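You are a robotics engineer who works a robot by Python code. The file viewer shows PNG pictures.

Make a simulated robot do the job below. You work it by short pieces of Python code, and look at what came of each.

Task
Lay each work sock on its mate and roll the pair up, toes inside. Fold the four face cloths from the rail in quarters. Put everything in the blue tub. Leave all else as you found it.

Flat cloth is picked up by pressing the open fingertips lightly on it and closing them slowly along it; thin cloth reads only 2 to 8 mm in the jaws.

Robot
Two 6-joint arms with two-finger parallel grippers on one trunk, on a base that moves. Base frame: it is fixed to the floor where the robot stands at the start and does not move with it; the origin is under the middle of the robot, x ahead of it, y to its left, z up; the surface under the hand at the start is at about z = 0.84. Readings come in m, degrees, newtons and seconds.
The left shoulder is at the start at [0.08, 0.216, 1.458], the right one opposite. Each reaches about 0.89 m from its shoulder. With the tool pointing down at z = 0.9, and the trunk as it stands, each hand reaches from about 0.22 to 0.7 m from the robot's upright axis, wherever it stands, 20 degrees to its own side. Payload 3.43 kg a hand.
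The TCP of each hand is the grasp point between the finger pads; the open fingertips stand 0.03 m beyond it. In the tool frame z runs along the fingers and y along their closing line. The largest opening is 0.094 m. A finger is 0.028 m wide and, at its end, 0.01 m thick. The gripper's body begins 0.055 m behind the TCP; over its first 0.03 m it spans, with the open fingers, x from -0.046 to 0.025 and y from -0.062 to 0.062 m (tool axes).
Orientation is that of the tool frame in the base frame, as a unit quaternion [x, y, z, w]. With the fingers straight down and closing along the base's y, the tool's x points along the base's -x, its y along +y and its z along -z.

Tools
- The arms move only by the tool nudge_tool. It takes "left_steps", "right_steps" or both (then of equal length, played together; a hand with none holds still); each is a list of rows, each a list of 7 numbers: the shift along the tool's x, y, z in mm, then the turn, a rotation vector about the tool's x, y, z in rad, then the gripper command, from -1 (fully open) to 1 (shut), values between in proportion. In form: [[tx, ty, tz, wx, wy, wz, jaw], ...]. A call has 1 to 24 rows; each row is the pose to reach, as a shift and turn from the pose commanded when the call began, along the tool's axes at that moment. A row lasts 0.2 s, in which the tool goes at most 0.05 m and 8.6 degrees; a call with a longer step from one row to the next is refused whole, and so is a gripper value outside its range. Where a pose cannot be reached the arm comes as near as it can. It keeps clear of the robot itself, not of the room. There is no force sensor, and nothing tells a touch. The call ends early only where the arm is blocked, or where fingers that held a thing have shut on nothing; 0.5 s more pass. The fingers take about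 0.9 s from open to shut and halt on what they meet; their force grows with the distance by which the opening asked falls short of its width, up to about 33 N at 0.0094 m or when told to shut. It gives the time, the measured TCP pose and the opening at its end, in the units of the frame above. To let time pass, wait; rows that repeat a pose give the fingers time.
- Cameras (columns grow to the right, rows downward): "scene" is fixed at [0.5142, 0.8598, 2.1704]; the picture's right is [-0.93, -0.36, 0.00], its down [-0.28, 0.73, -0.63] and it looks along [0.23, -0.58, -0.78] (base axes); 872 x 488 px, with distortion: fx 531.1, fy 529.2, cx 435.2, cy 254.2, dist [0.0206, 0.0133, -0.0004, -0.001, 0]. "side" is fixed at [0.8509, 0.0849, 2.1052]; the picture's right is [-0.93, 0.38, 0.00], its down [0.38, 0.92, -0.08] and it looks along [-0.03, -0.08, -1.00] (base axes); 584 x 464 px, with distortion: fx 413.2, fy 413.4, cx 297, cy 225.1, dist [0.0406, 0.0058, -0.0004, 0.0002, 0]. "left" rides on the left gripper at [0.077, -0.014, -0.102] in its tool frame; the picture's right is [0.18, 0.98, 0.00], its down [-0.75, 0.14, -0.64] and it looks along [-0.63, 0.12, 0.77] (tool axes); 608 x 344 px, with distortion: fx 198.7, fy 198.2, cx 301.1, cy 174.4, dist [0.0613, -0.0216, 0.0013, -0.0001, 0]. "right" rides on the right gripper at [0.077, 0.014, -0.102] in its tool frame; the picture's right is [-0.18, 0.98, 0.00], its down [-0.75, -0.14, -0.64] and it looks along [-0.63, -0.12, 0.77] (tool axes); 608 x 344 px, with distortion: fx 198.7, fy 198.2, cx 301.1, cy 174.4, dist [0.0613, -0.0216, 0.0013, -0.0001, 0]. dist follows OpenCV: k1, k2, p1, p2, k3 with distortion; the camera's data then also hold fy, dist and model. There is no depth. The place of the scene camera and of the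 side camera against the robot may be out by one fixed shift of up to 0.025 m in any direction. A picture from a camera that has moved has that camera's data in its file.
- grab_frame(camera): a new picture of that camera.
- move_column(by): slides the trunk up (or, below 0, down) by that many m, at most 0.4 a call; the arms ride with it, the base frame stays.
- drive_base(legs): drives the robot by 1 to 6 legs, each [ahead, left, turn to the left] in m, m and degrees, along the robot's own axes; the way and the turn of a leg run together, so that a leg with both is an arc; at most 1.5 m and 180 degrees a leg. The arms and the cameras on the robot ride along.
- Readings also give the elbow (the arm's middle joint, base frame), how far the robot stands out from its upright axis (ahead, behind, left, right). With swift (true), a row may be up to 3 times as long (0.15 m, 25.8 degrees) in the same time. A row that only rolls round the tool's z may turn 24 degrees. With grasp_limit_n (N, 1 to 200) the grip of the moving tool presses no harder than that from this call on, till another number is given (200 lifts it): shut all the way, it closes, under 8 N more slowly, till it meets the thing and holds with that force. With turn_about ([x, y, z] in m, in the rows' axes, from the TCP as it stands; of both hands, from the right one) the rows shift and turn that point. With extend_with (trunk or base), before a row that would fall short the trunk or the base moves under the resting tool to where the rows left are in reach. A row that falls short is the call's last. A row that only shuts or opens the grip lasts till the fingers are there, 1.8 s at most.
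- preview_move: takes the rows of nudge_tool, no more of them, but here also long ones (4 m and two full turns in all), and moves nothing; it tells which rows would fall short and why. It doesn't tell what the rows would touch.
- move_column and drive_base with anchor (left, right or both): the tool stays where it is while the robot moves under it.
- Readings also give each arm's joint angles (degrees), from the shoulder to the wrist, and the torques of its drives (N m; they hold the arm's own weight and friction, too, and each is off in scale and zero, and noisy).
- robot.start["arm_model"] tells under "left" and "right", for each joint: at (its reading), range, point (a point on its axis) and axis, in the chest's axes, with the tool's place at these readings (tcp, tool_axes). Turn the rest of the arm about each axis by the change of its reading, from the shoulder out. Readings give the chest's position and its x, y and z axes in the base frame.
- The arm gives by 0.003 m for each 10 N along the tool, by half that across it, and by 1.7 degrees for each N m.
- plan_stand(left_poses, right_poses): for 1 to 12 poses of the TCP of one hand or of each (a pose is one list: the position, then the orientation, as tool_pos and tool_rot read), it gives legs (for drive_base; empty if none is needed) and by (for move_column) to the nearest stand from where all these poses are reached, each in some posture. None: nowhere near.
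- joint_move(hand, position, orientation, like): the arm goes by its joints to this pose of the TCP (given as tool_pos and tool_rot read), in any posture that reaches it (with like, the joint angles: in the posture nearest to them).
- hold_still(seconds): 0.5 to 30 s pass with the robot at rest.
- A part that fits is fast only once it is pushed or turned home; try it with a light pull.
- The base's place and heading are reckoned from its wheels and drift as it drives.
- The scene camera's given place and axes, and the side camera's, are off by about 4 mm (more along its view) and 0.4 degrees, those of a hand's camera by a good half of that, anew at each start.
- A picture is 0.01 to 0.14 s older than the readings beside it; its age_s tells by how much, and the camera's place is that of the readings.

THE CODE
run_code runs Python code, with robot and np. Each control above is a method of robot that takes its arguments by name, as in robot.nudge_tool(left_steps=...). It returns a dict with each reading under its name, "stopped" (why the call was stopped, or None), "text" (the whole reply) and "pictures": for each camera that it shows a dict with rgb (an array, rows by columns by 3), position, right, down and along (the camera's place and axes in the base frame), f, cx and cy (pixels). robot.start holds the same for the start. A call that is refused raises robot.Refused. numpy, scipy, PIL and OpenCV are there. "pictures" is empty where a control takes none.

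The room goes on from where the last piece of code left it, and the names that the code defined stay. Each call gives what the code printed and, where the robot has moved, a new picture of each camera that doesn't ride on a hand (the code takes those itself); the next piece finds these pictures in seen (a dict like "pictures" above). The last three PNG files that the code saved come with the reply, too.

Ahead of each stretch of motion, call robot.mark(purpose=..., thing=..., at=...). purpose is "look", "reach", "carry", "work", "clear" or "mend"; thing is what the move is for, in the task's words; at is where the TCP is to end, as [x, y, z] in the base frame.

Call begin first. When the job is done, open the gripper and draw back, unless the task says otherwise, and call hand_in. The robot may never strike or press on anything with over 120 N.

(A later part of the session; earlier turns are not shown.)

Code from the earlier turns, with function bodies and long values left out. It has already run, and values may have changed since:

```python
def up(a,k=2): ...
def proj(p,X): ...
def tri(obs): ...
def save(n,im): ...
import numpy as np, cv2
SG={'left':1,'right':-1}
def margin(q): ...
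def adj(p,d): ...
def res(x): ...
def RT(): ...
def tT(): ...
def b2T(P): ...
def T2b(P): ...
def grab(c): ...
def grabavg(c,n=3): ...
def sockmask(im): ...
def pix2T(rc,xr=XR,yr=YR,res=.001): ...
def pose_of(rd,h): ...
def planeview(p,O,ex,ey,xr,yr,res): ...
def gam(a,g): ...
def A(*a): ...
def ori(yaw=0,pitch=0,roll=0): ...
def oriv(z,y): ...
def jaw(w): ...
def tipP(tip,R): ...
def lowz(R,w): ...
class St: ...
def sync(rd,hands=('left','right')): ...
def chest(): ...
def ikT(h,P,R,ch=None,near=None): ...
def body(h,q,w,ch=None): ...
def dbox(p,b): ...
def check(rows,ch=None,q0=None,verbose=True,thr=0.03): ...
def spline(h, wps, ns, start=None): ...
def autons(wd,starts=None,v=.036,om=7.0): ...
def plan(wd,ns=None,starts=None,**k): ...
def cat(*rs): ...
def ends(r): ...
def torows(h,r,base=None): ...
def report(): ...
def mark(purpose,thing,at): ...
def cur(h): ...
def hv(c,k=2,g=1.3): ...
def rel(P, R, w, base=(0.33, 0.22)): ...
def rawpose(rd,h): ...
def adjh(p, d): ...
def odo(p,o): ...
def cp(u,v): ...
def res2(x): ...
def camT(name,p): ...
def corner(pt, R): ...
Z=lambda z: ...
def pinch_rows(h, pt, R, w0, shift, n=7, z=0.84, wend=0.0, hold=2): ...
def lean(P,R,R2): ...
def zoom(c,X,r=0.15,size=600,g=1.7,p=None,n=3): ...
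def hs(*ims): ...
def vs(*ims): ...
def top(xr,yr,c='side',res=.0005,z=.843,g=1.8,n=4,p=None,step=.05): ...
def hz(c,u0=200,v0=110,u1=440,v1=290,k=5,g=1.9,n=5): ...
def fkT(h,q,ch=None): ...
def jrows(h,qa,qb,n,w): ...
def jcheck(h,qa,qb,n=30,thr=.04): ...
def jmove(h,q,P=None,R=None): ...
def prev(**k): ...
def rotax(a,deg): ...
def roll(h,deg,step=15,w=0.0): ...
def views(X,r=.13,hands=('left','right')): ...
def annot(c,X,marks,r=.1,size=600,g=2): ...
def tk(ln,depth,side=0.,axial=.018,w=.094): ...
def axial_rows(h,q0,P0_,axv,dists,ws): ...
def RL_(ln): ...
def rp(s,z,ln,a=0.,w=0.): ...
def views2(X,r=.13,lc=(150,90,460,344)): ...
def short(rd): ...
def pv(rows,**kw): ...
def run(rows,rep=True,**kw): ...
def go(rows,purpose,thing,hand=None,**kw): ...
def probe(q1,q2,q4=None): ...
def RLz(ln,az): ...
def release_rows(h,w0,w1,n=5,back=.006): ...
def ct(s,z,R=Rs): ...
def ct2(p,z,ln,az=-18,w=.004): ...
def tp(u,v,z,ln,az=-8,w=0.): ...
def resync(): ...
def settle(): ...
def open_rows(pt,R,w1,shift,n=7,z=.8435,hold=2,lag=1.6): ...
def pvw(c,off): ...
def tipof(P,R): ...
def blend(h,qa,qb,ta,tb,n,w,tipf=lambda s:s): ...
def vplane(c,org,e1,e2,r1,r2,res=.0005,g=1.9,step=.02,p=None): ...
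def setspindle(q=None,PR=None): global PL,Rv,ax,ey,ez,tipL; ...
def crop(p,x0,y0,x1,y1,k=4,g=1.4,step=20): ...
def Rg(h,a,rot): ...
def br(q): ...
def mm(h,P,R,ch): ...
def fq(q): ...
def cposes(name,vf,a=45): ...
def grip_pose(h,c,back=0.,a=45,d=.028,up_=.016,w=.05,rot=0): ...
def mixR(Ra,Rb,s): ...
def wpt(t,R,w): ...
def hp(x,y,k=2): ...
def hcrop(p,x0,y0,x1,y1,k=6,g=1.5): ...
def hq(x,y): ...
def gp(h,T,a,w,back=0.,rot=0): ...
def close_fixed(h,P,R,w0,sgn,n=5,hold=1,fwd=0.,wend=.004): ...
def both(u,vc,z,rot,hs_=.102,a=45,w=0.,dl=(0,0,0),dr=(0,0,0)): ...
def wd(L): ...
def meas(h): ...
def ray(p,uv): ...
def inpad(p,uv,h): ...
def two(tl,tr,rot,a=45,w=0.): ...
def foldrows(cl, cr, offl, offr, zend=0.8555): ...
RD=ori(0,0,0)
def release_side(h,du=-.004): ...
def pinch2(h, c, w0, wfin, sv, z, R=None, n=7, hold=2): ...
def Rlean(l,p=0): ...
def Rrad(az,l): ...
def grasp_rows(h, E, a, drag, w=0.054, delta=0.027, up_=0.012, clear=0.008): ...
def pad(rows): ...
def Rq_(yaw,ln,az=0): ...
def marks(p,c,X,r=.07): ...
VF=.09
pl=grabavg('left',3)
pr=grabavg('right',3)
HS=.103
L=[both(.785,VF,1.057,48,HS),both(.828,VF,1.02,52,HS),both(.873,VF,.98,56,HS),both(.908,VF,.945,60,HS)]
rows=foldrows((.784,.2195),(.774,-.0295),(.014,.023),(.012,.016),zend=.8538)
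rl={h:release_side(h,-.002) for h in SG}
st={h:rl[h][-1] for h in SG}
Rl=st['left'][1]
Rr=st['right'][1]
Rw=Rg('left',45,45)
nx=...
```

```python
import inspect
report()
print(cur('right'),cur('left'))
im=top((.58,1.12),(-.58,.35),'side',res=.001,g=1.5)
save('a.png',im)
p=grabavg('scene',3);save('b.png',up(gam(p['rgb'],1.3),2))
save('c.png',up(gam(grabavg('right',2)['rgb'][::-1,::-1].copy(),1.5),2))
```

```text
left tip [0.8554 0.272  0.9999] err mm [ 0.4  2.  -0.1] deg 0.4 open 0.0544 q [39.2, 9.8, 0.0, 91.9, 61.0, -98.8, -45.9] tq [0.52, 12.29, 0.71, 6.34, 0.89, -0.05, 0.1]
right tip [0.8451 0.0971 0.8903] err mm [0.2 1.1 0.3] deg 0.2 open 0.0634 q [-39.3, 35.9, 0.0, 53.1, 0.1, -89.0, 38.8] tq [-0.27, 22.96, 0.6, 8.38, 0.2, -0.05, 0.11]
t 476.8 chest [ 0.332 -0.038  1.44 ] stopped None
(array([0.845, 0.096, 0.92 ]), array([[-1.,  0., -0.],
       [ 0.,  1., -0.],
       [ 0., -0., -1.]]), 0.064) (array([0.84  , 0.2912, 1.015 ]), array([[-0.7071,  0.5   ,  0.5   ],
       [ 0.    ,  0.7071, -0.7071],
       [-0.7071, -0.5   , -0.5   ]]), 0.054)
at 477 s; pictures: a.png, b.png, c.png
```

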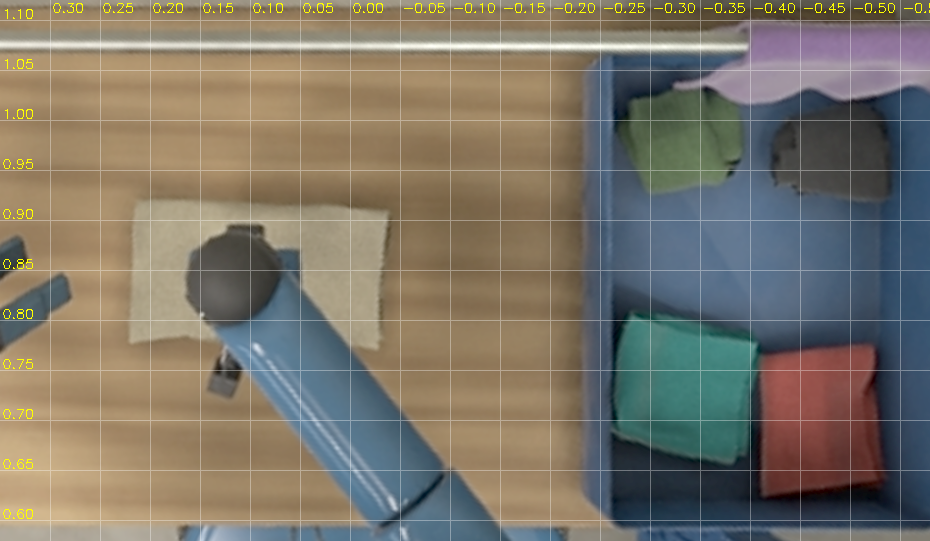

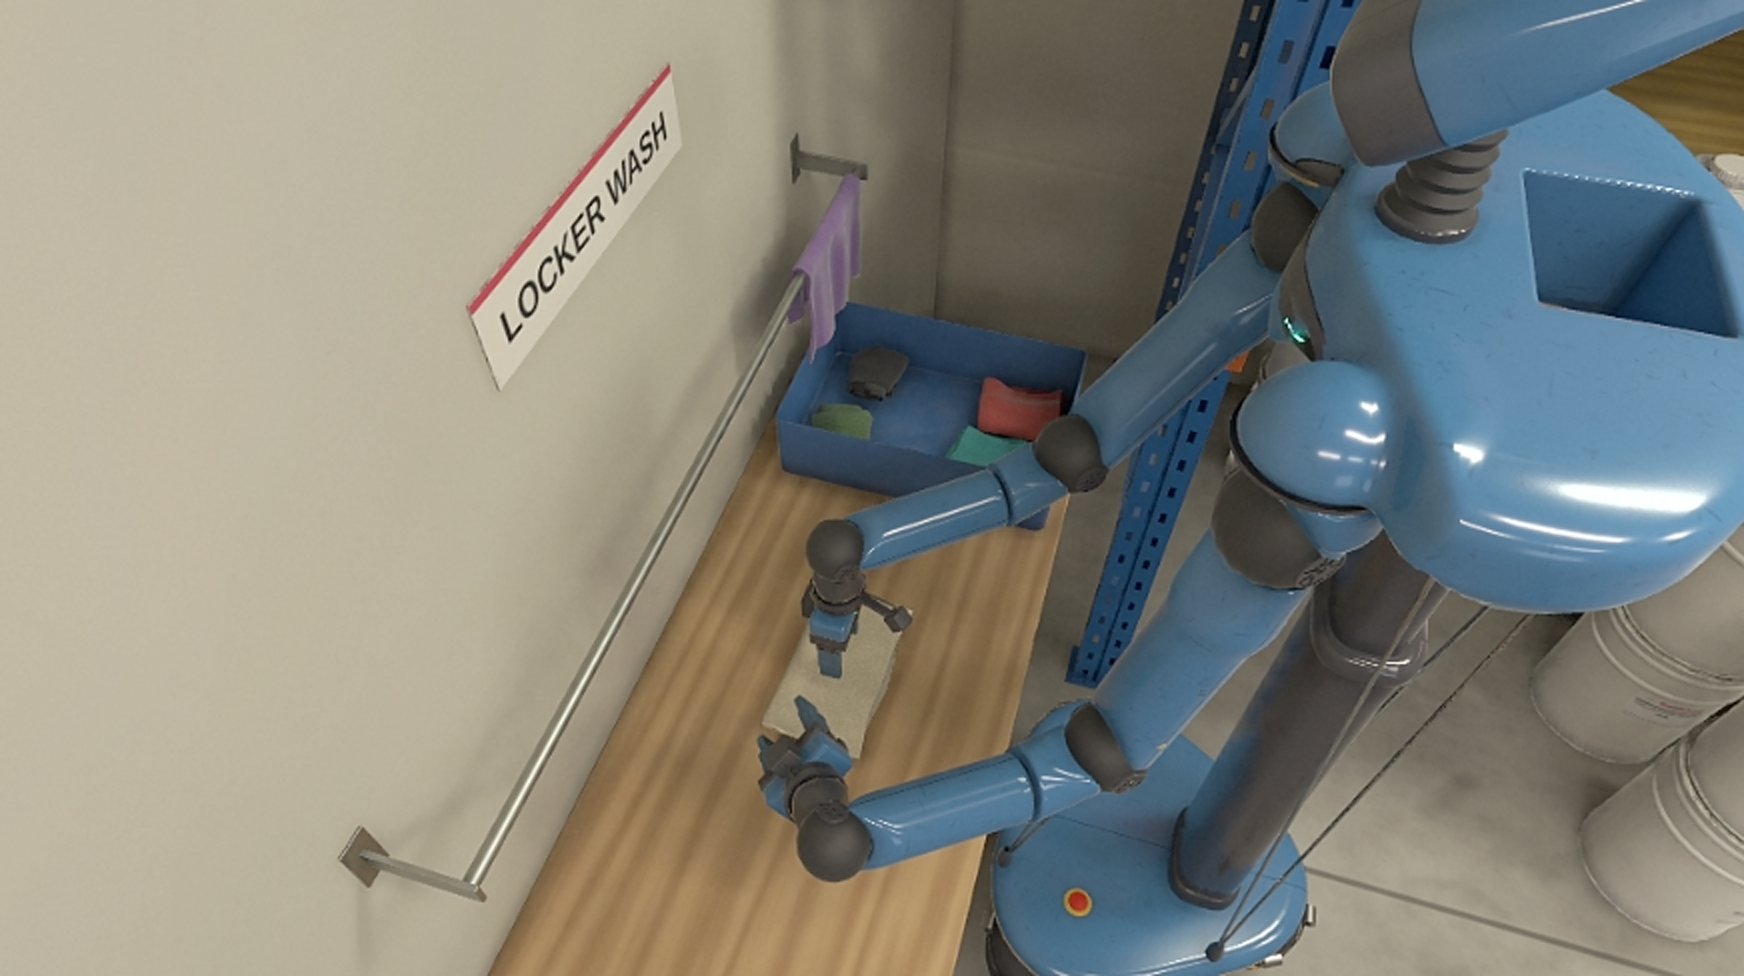

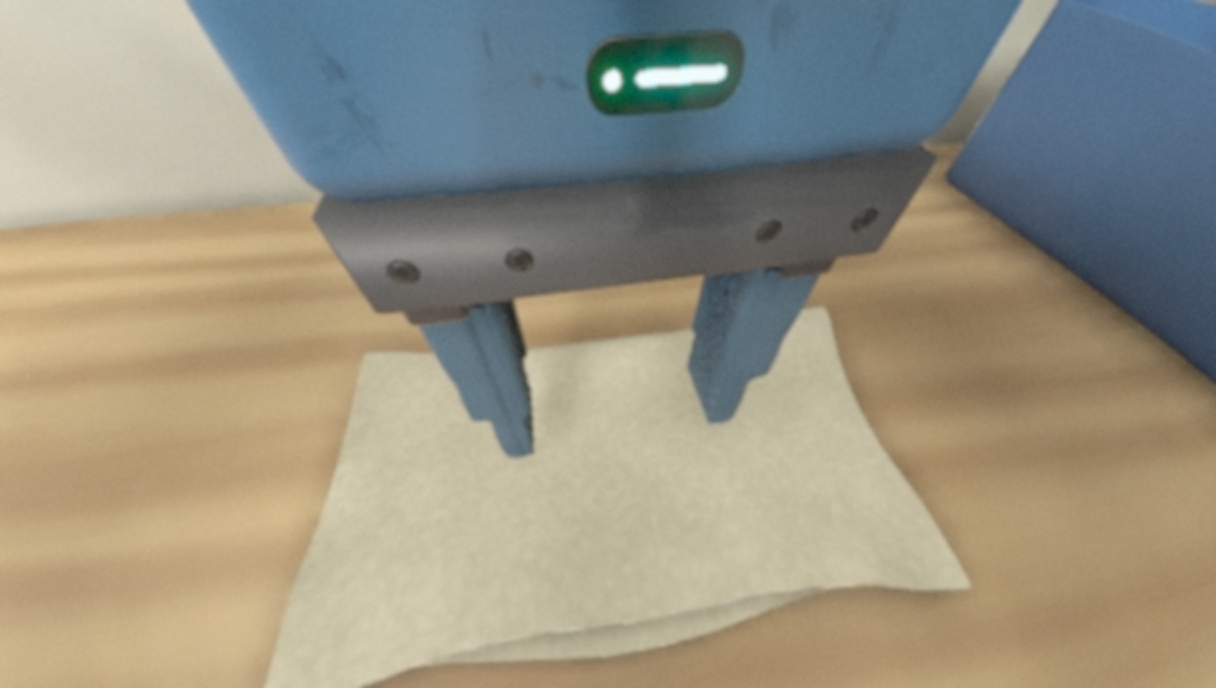

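```python
c=(.845,.098)
r=plan({'right':[wpt((c[0],c[1],.853),RD,.064),wpt((c[0],c[1],.8425),RD,.064)]},ns=[2,2])['right']
r+=pinch2('right',c,.064,.012,0,.8435,n=8)
go({'right':r},'reach','cream face cloth')
views2(A(.845,.097,.85),.17)
```

```text
rows 14 | close: [(('right', 'table', 'tip'), 0.003, 'tip', 3)]
  right min margin 31 at row 0 [-39.0, 37.0, 0.0, 47.0, 0.0, -84.0, 39.0] end [-39.0, 39.0, 0.0, 39.0, 0.0, -78.0, 39.0] max dq 5
left tip [0.8548 0.272  1.0002] err mm [-0.2  1.9  0.2] deg 0.4 open 0.0544 q [39.2, 9.8, 0.0, 91.9, 61.0, -98.8, -45.9] tq [1.09, 12.06, 0.76, 6.43, 0.93, -0.1, 0.09]
right tip [0.8469 0.1007 0.8482] err mm [1.9 2.7 4.7] deg 0.2 open 0.0115 q [-39.5, 39.8, 0.0, 38.2, -0.1, -78.0, 39.1] tq [-0.32, 17.94, 0.47, 4.19, 0.18, -0.15, 0.06]
t 481.4 chest [ 0.331 -0.038  1.44 ] stopped None
at 481 s; pictures: scene, side, z.png
```

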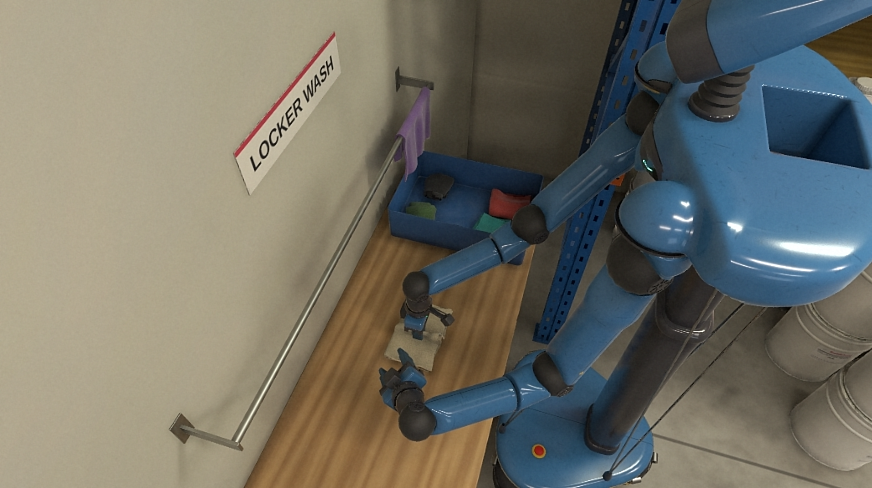

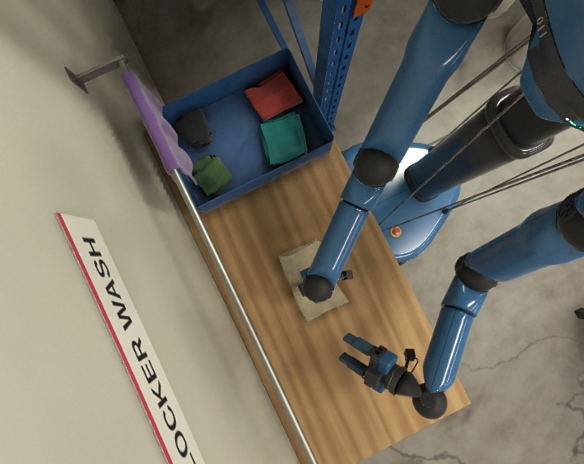

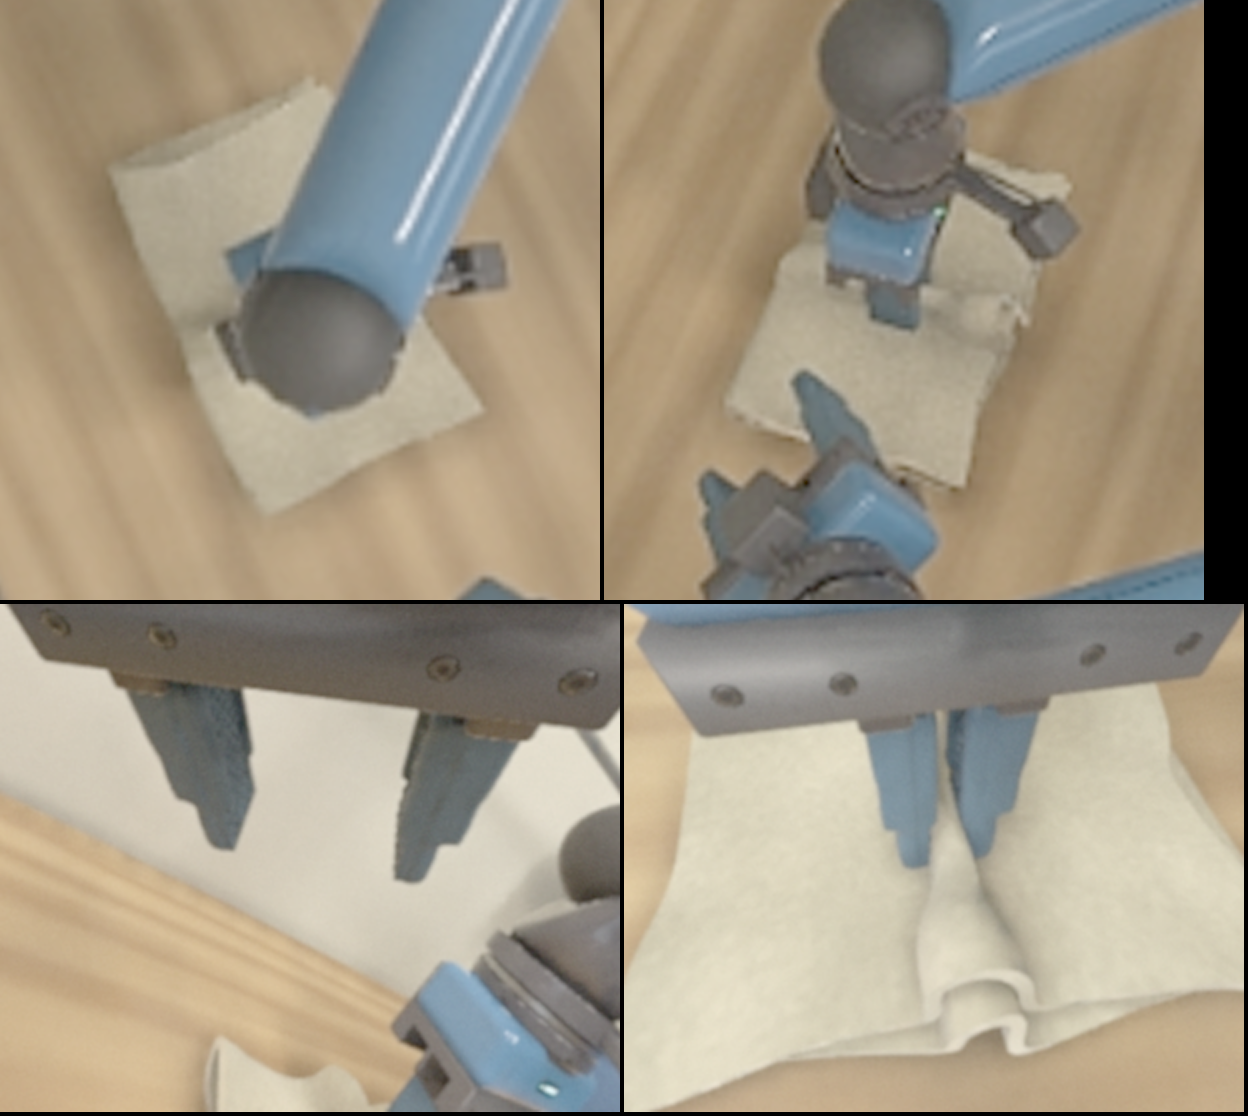

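```python
r=plan({'right':[wpt((.845,.098,.875),RD,0),wpt((.845,.098,.94),RD,0),wpt((.845,.094,.985),RD,0)]},ns=[3,3,2])
go(r,'work','cream face cloth')
views2(A(.845,.097,.93),.15)
```

```text
rows 8 | close: [(('right', 'table', 'tip'), 0.011, 'tip', 0)]
  right min margin 9 at row 7 [-39.0, 36.0, 0.0, 70.0, 0.0, -106.0, 39.0] end [-39.0, 36.0, 0.0, 70.0, 0.0, -106.0, 39.0] max dq 5
left tip [0.8555 0.2721 0.9999] err mm [ 0.4  2.1 -0.1] deg 0.4 open 0.0544 q [39.2, 9.8, 0.0, 91.9, 61.0, -98.8, -45.9] tq [0.98, 11.82, 0.25, 6.57, 0.95, -0.05, 0.18]
right tip [0.8456 0.0949 0.9853] err mm [0.6 0.9 0.3] deg 0.2 open 0.0096 q [-39.1, 36.0, 0.0, 69.9, 0.0, -106.1, 38.7] tq [-0.51, 24.46, 0.77, 7.21, 0.08, -0.01, 0.09]
t 483.5 chest [ 0.332 -0.038  1.44 ] stopped None
at 485 s; pictures: scene, side, z.png
```

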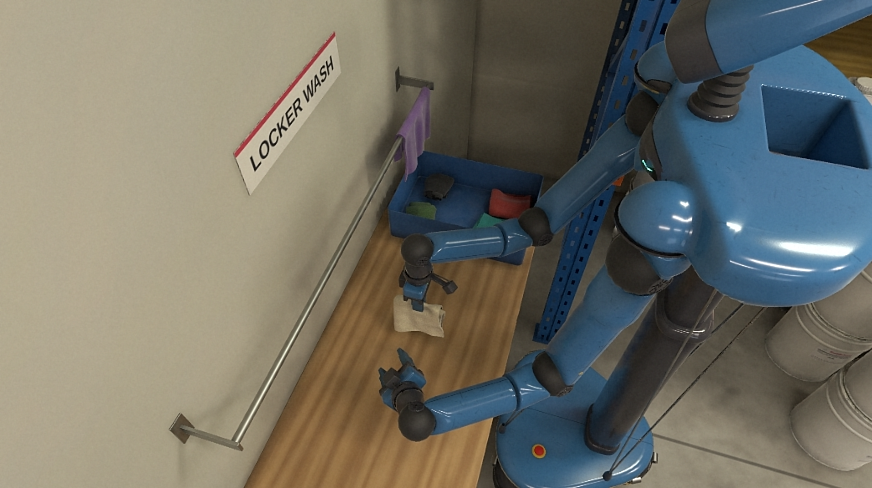

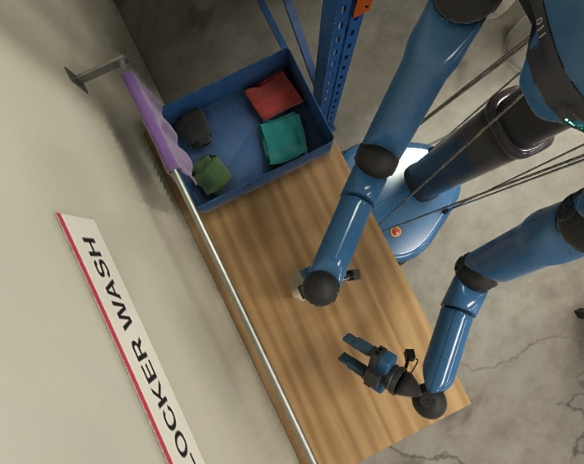

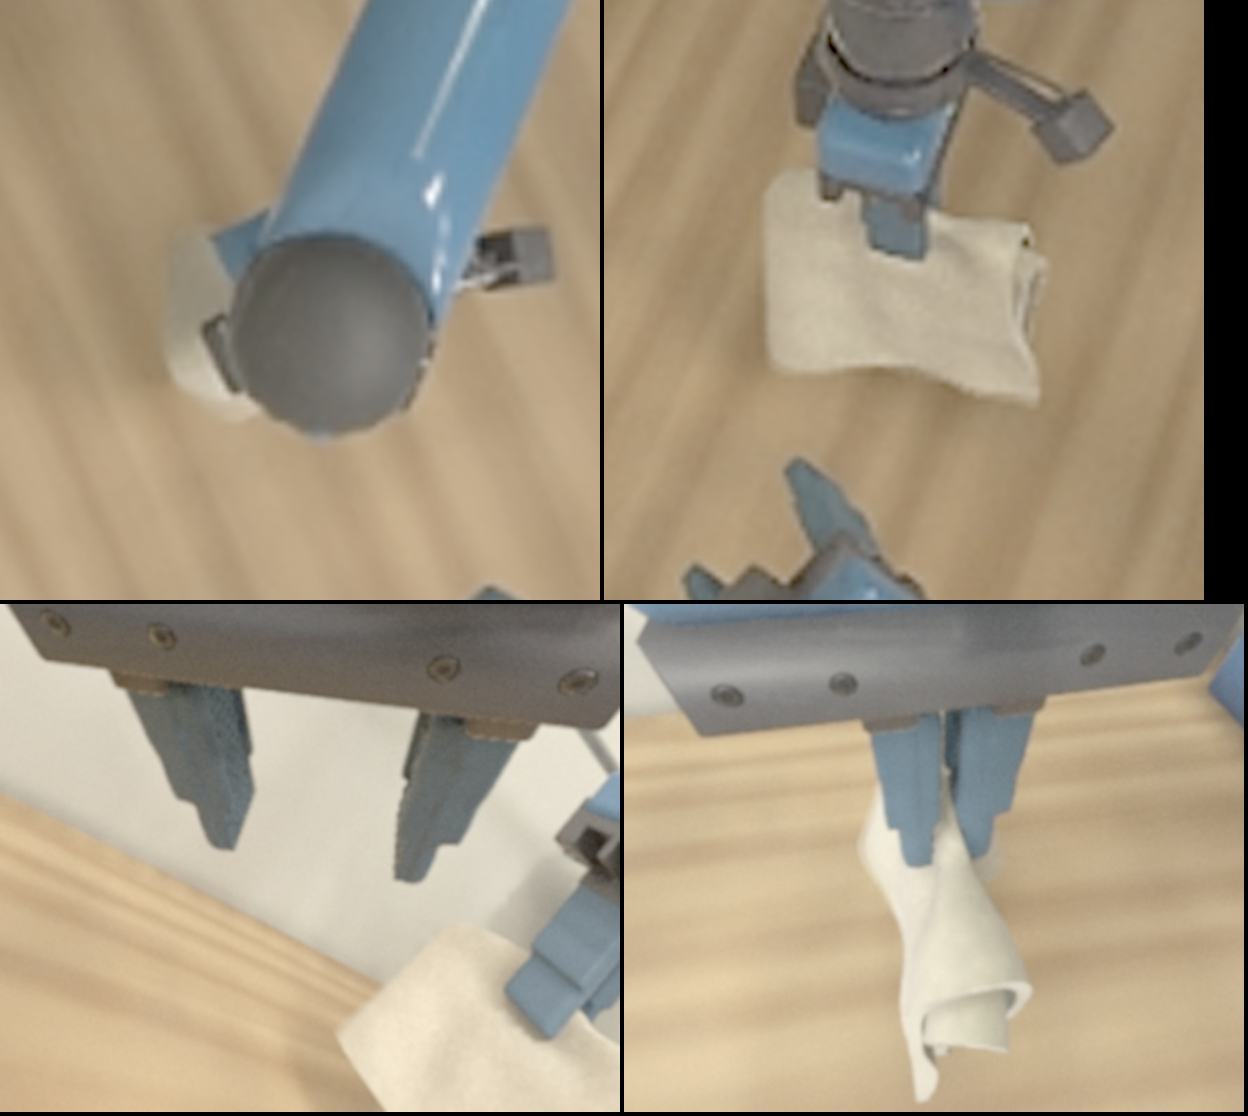

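```python
pl=grabavg('left',3);pr=grabavg('right',3)
save('a.png',hs(hcrop(pl,280,220,520,344,4,1.2),hcrop(pr,260,180,400,344,4,1.2)))
save('b.png',zoom('scene',A(.845,.097,.93),.1,900,1.3,n=6))
vC=-.452
W=[wpt((.835,.06,1.04),Rq_(-12,14),0),wpt((.83,-.05,1.09),Rq_(-40,30),0),wpt((.84,-.20,1.10),Rq_(-70,40),0),wpt((.87,-.36,1.085),Rq_(-88,42),0),wpt((.905,vC+.005,1.05),Rq_(-90,42),0),wpt((.93,vC,1.0),Rq_(-90,42),0)]
r=plan({'right':W},ns=[3,5,5,5,4,3]);check(r,thr=.03);pv(r)
```

```text
rows 25 | close: []
  right min margin 3 at row 4 [-39.0, 21.0, 0.0, 108.0, -13.0, -112.0, 55.0] end [28.0, 11.0, 0.0, 101.0, 19.0, -74.0, 62.0] max dq 8
at 485 s; pictures: scene, side, a.png, b.png
```

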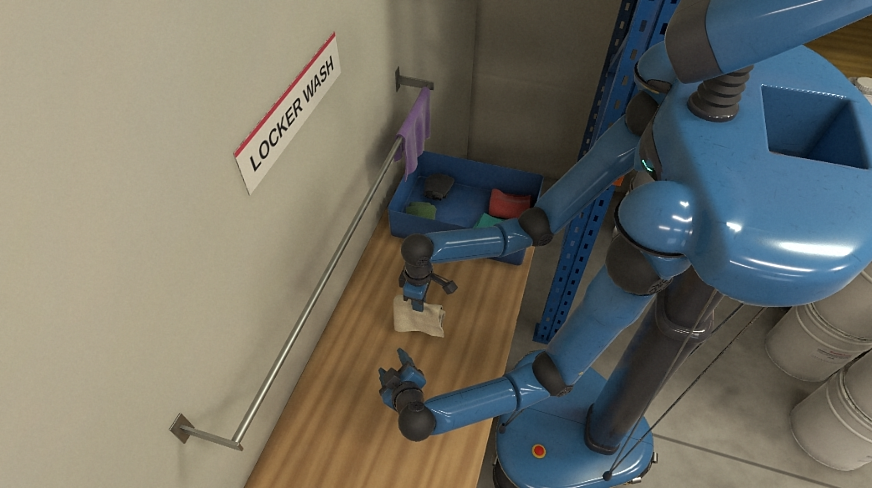

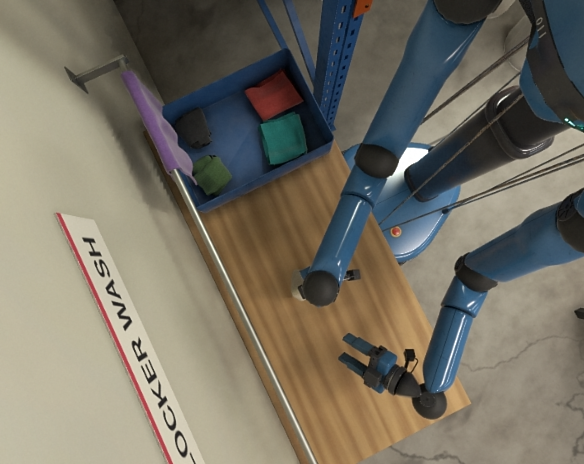

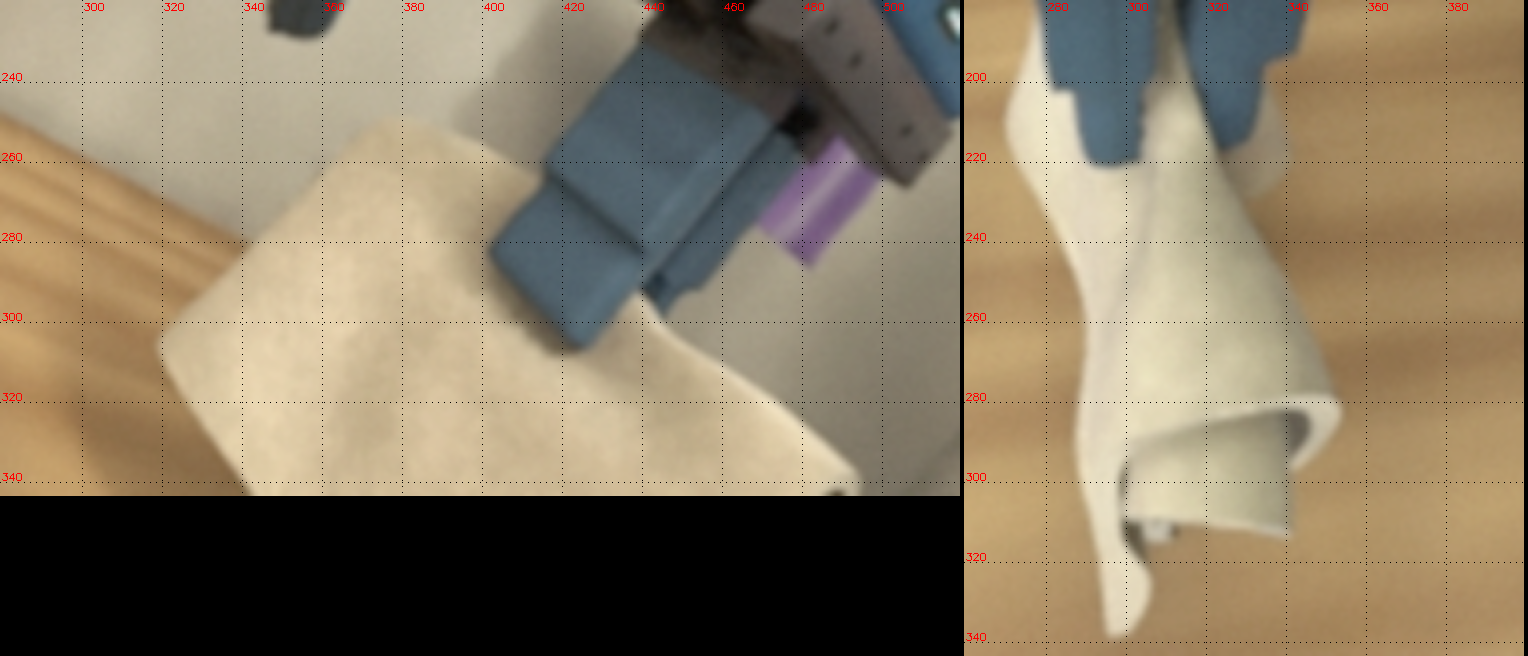

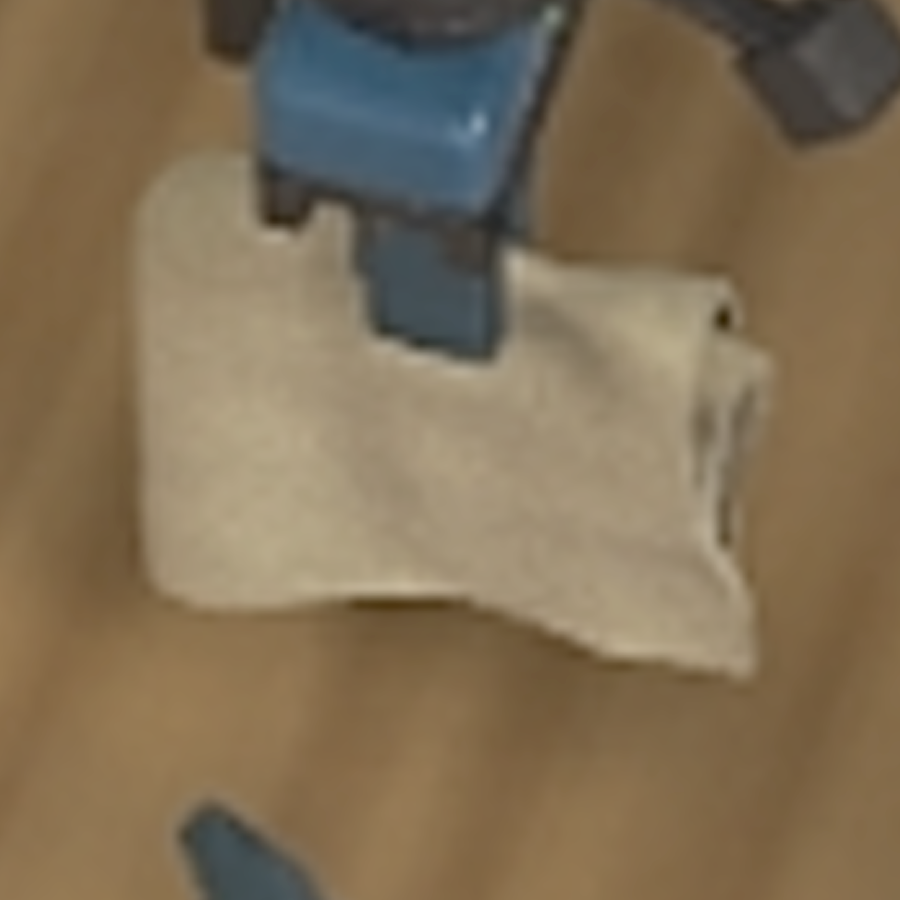

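```python
vC=-.449
W=[wpt((.838,.06,1.04),Rq_(-12,18),0),wpt((.832,-.05,1.09),Rq_(-40,34),0),wpt((.845,-.20,1.10),Rq_(-70,41),0),wpt((.875,-.36,1.085),Rq_(-88,42),0),wpt((.91,vC+.008,1.05),Rq_(-90,42),0),wpt((.925,vC,1.012),Rq_(-90,42),0)]
r=plan({'right':W},ns=[3,5,5,5,4,3])
go(r,'carry','cream face cloth')
views2(A(.92,vC,.95),.17)
```

```text
rows 25 | close: []
  right min margin 7 at row 1 [-41.0, 28.0, 0.0, 90.0, -8.0, -108.0, 46.0] end [28.0, 10.0, 0.0, 104.0, 19.0, -77.0, 63.0] max dq 9
left tip [0.8556 0.2721 0.9998] err mm [ 0.5  2.1 -0.2] deg 0.4 open 0.0544 q [39.2, 9.8, 0.0, 91.9, 61.0, -98.8, -45.9] tq [0.06, 12.17, 0.39, 6.36, 1.0, -0.04, 0.11]
right tip [ 0.9261 -0.4479  1.0123] err mm [1.1 1.1 0.3] deg 0.2 open 0.0087 q [28.0, 10.5, 0.0, 103.8, 19.0, -76.6, 63.4] tq [-0.01, 15.18, 0.57, 8.85, 0.56, 0.81, 0.32]
t 491.7 chest [ 0.332 -0.038  1.44 ] stopped None
at 492 s; pictures: scene, side, z.png
```

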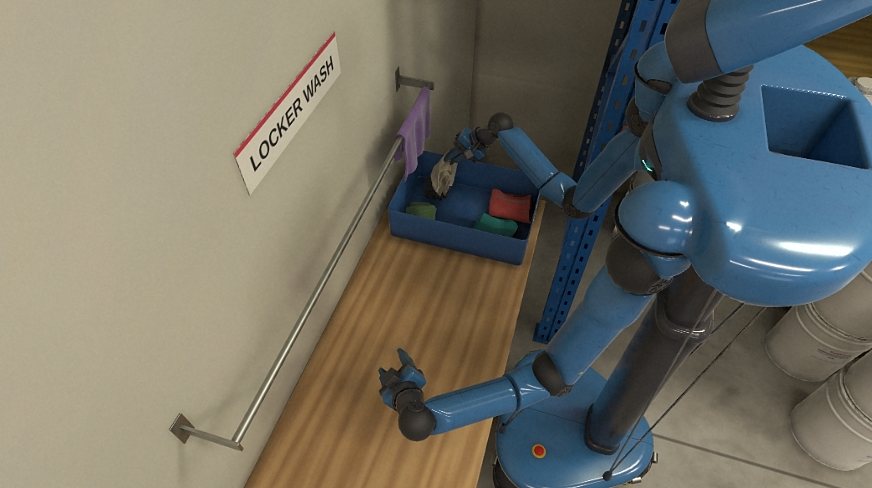

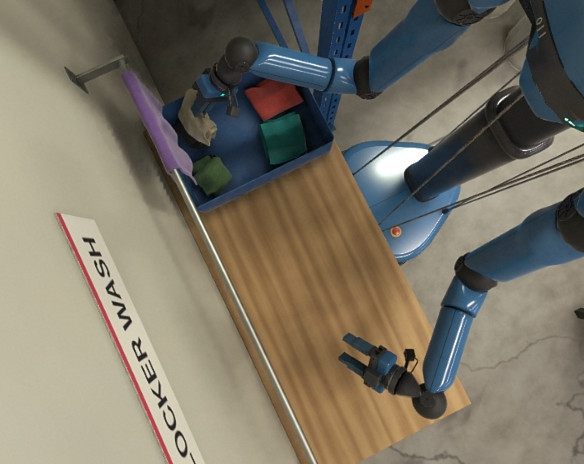

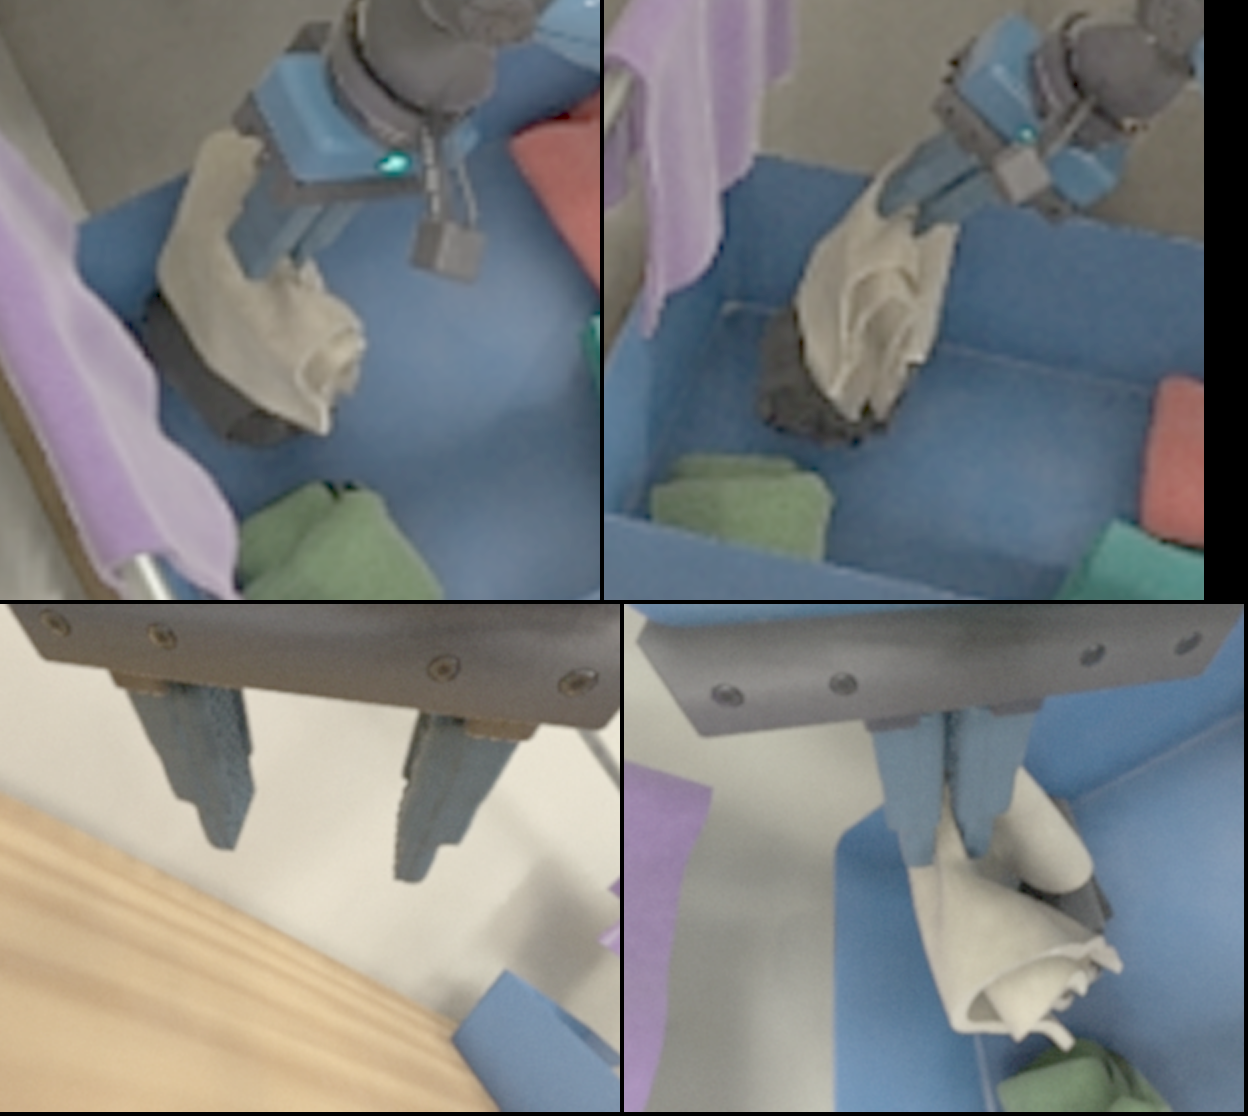

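```python
ps=grabavg('side',6);pc=grabavg('scene',6);pr=grabavg('right',3)
save('a.png',hs(crop(ps,165,75,245,165,9,1.4),crop(pc,410,135,490,225,9,1.4)))
save('b.png',hcrop(pr,270,180,420,344,6,1.3))
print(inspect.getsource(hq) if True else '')
```

```text
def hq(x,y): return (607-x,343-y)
at 492 s; pictures: a.png, b.png
```

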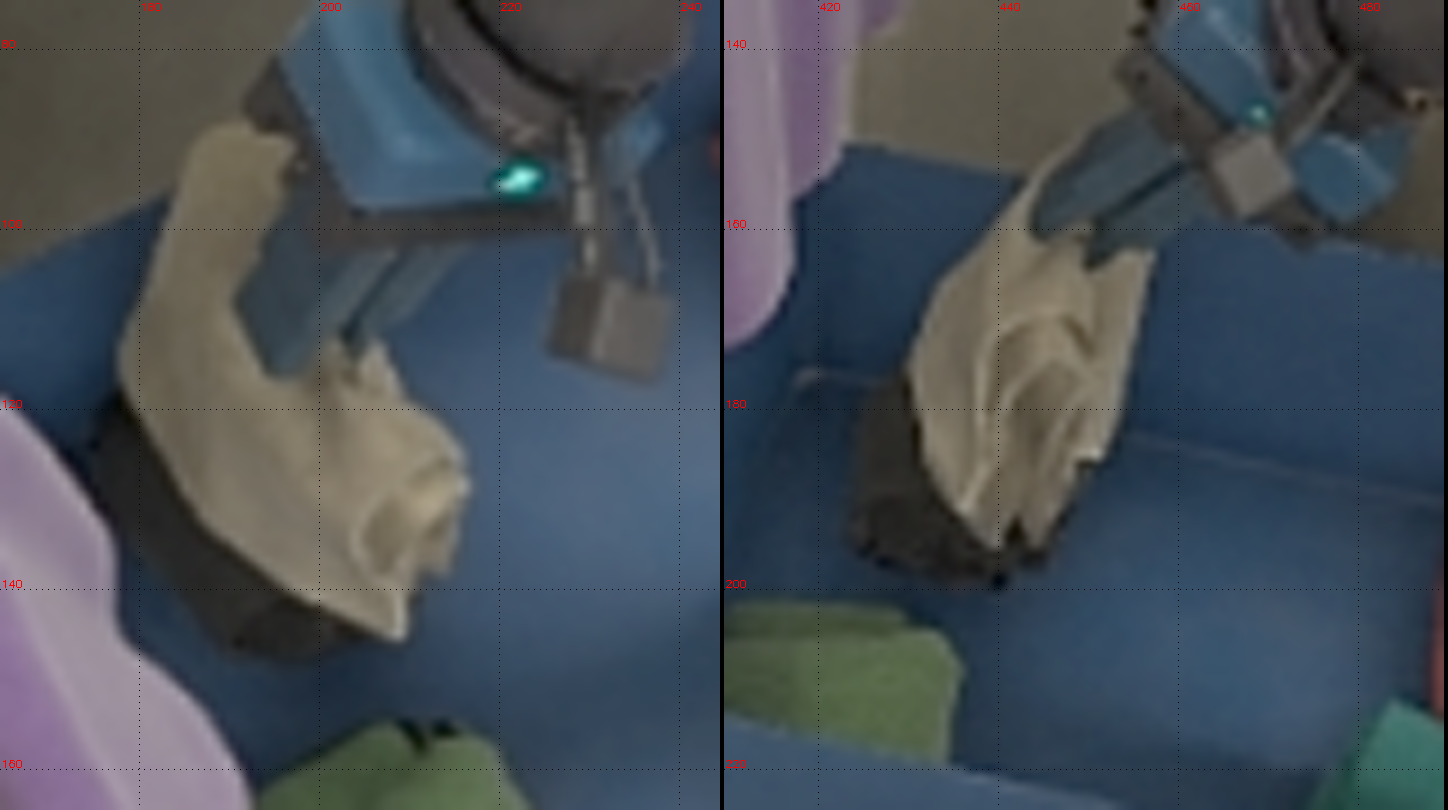

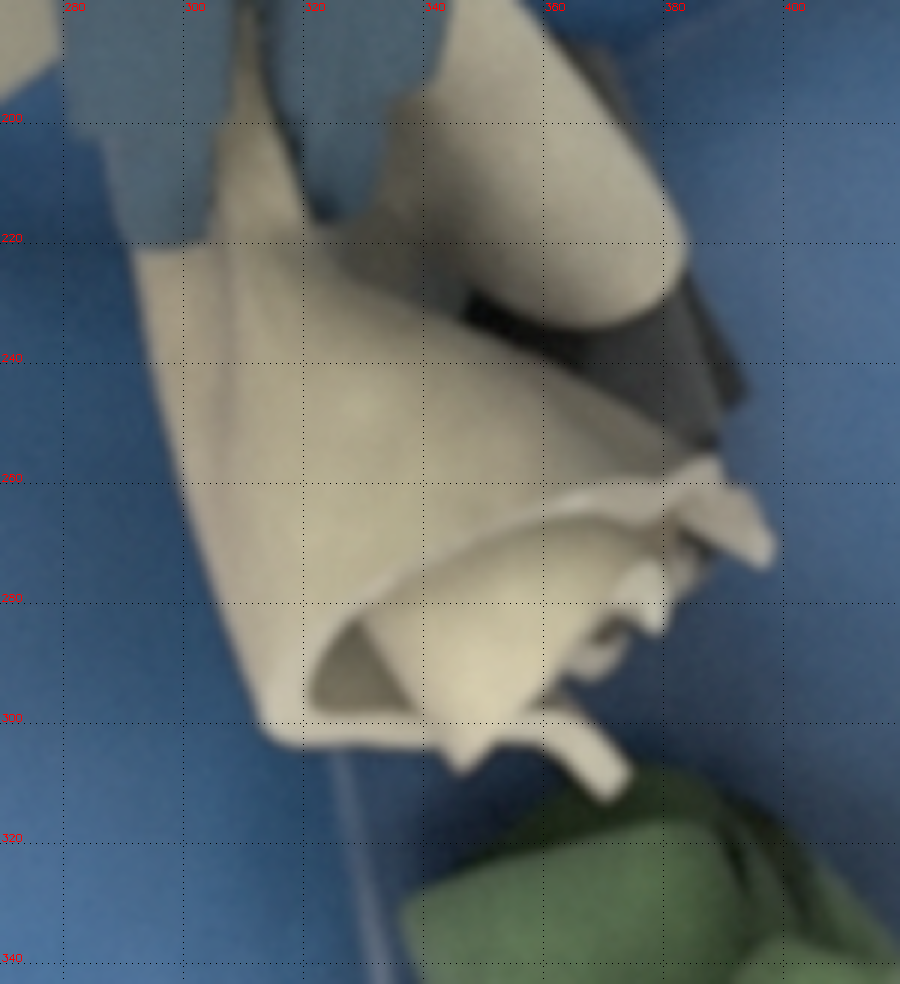

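```python
print('far outer corner',tri([(ps,(209,145.5)),(pc,(436,192)),(pr,hq(371,312))]))
print('far outer corner b',tri([(ps,(209,145.5)),(pr,hq(371,312))]), tri([(ps,(209,145.5)),(pc,(436,192))]))
print('near corner',tri([(pc,(450,185)),(pr,hq(397,273))]))
print('fold-side low',tri([(pc,(457,163)),(pr,hq(383,222))]))
for X in [(.925,-.52,.91),(.90,-.52,.93),(.9,-.52,.96)]:
    print(X,proj(ps,A(*X)),proj(pc,A(*X)),A(607,343)-A(*np.ravel(proj(pr,A(*X)))))
```

```text
far outer corner (array([ 0.9417, -0.3812,  0.9326]), [0.0031, 0.002, 0.0019])
far outer corner b (array([ 0.9399, -0.3804,  0.9409]), [0.0013, 0.0013]) (array([ 0.9425, -0.387 ,  0.9242]), [0.0008, 0.0008])
near corner (array([ 0.8996, -0.3952,  0.961 ]), [0.001, 0.001])
fold-side low (array([ 0.8735, -0.3964,  1.0567]), [0.0058, 0.0058])
(0.925, -0.52, 0.91) [[195.3692 104.3048]] [[452.3042 170.0133]] [348.4423 177.539 ]
(0.9, -0.52, 0.93) [[201.4995  97.9402]] [[459.5073 167.0883]] [357.1096 160.9551]
(0.9, -0.52, 0.96) [[199.0194  93.7721]] [[459.8359 160.3865]] [343.8737 149.7322]
at 492 s; pictures: none, as the robot has not moved
```

```python
W=[wpt((.932,vC,.975),Rq_(-90,42),0),wpt((.918,vC,.949),Rq_(-90,42),0),wpt((.885,vC,.937),Rq_(-90,42),0),wpt((.85,vC,.916),Rq_(-90,41),0)]
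r=plan({'right':W},ns=[2,2,2,3])
go(r,'carry','cream face cloth')
views2(A(.89,vC,.88),.15)
```

```text
rows 9 | close: []
  right min margin 42 at row 0 [28.0, 10.0, 0.0, 100.0, 19.0, -73.0, 62.0] end [34.0, -2.0, 0.0, 101.0, 24.0, -66.0, 53.0] max dq 3
left tip [0.8552 0.2721 1.    ] err mm [0.2 2.  0. ] deg 0.4 open 0.0544 q [39.2, 9.8, 0.0, 91.9, 61.0, -98.8, -45.9] tq [1.12, 11.76, 0.65, 6.66, 0.88, -0.04, 0.19]
right tip [ 0.8502 -0.4476  0.917 ] err mm [0.1 1.5 0.9] deg 0.5 open 0.0087 q [33.7, -2.0, 0.0, 101.7, 23.7, -65.5, 52.6] tq [-0.44, 11.27, 0.6, 8.2, 0.57, 0.69, 0.37]
t 494.3 chest [ 0.332 -0.038  1.44 ] stopped None
at 495 s; pictures: scene, side, z.png
```

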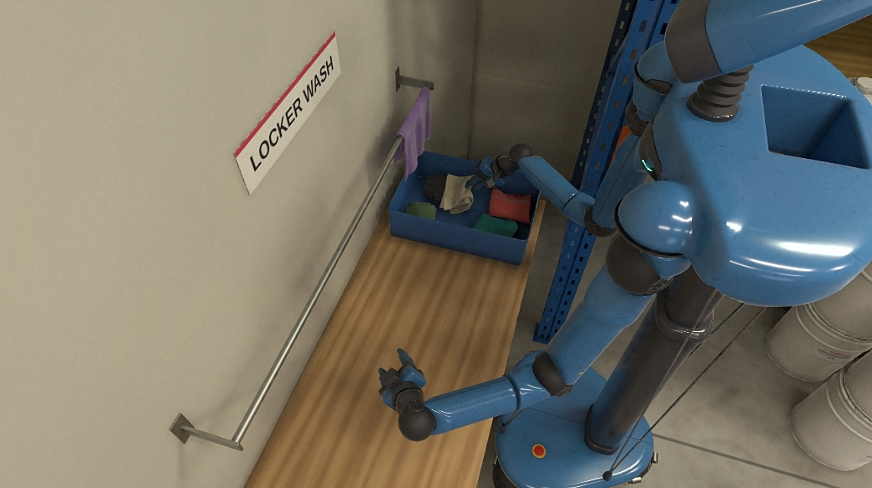

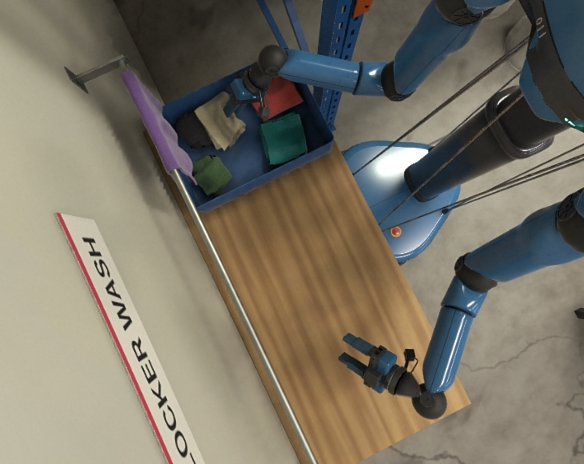

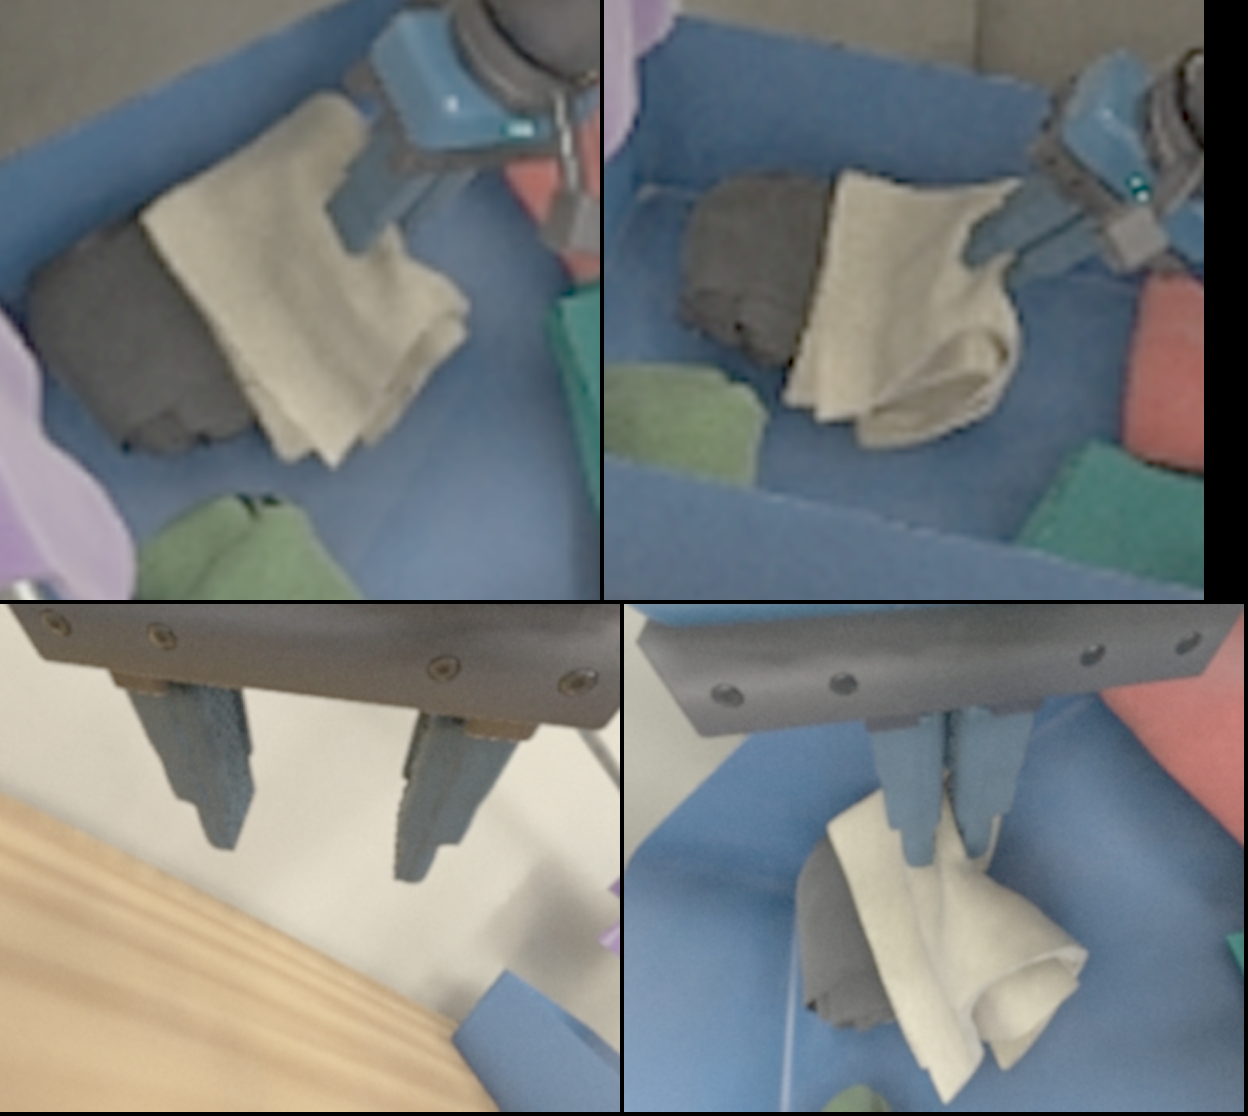

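```python
Re=Rq_(-90,38)
W=[wpt((.826,vC,.892),Rq_(-90,40),0),wpt((.809,vC,.869),Re,0),wpt((.805,vC,.863),Re,0)]
r=plan({'right':W},ns=[2,2,1])
go(r,'carry','cream face cloth')
views2(A(.86,vC,.86),.15)
```

```text
rows 5 | close: []
  right min margin 46 at row 0 [35.0, -3.0, 0.0, 101.0, 24.0, -65.0, 51.0] end [38.0, -6.0, 0.0, 98.0, 25.0, -62.0, 46.0] max dq 2
left tip [0.8554 0.2721 0.9999] err mm [ 0.3  2.1 -0.1] deg 0.4 open 0.0544 q [39.2, 9.8, 0.0, 91.9, 61.0, -98.8, -45.9] tq [0.5, 11.61, 0.77, 6.63, 0.96, 0.01, 0.09]
right tip [ 0.8058 -0.4478  0.8637] err mm [0.7 1.2 0.7] deg 0.3 open 0.0087 q [37.5, -6.2, 0.0, 97.9, 25.5, -62.3, 46.1] tq [-0.57, 8.3, 0.78, 8.35, 0.48, 0.39, 0.22]
t 495.9 chest [ 0.332 -0.038  1.44 ] stopped None
at 496 s; pictures: scene, side, z.png
```

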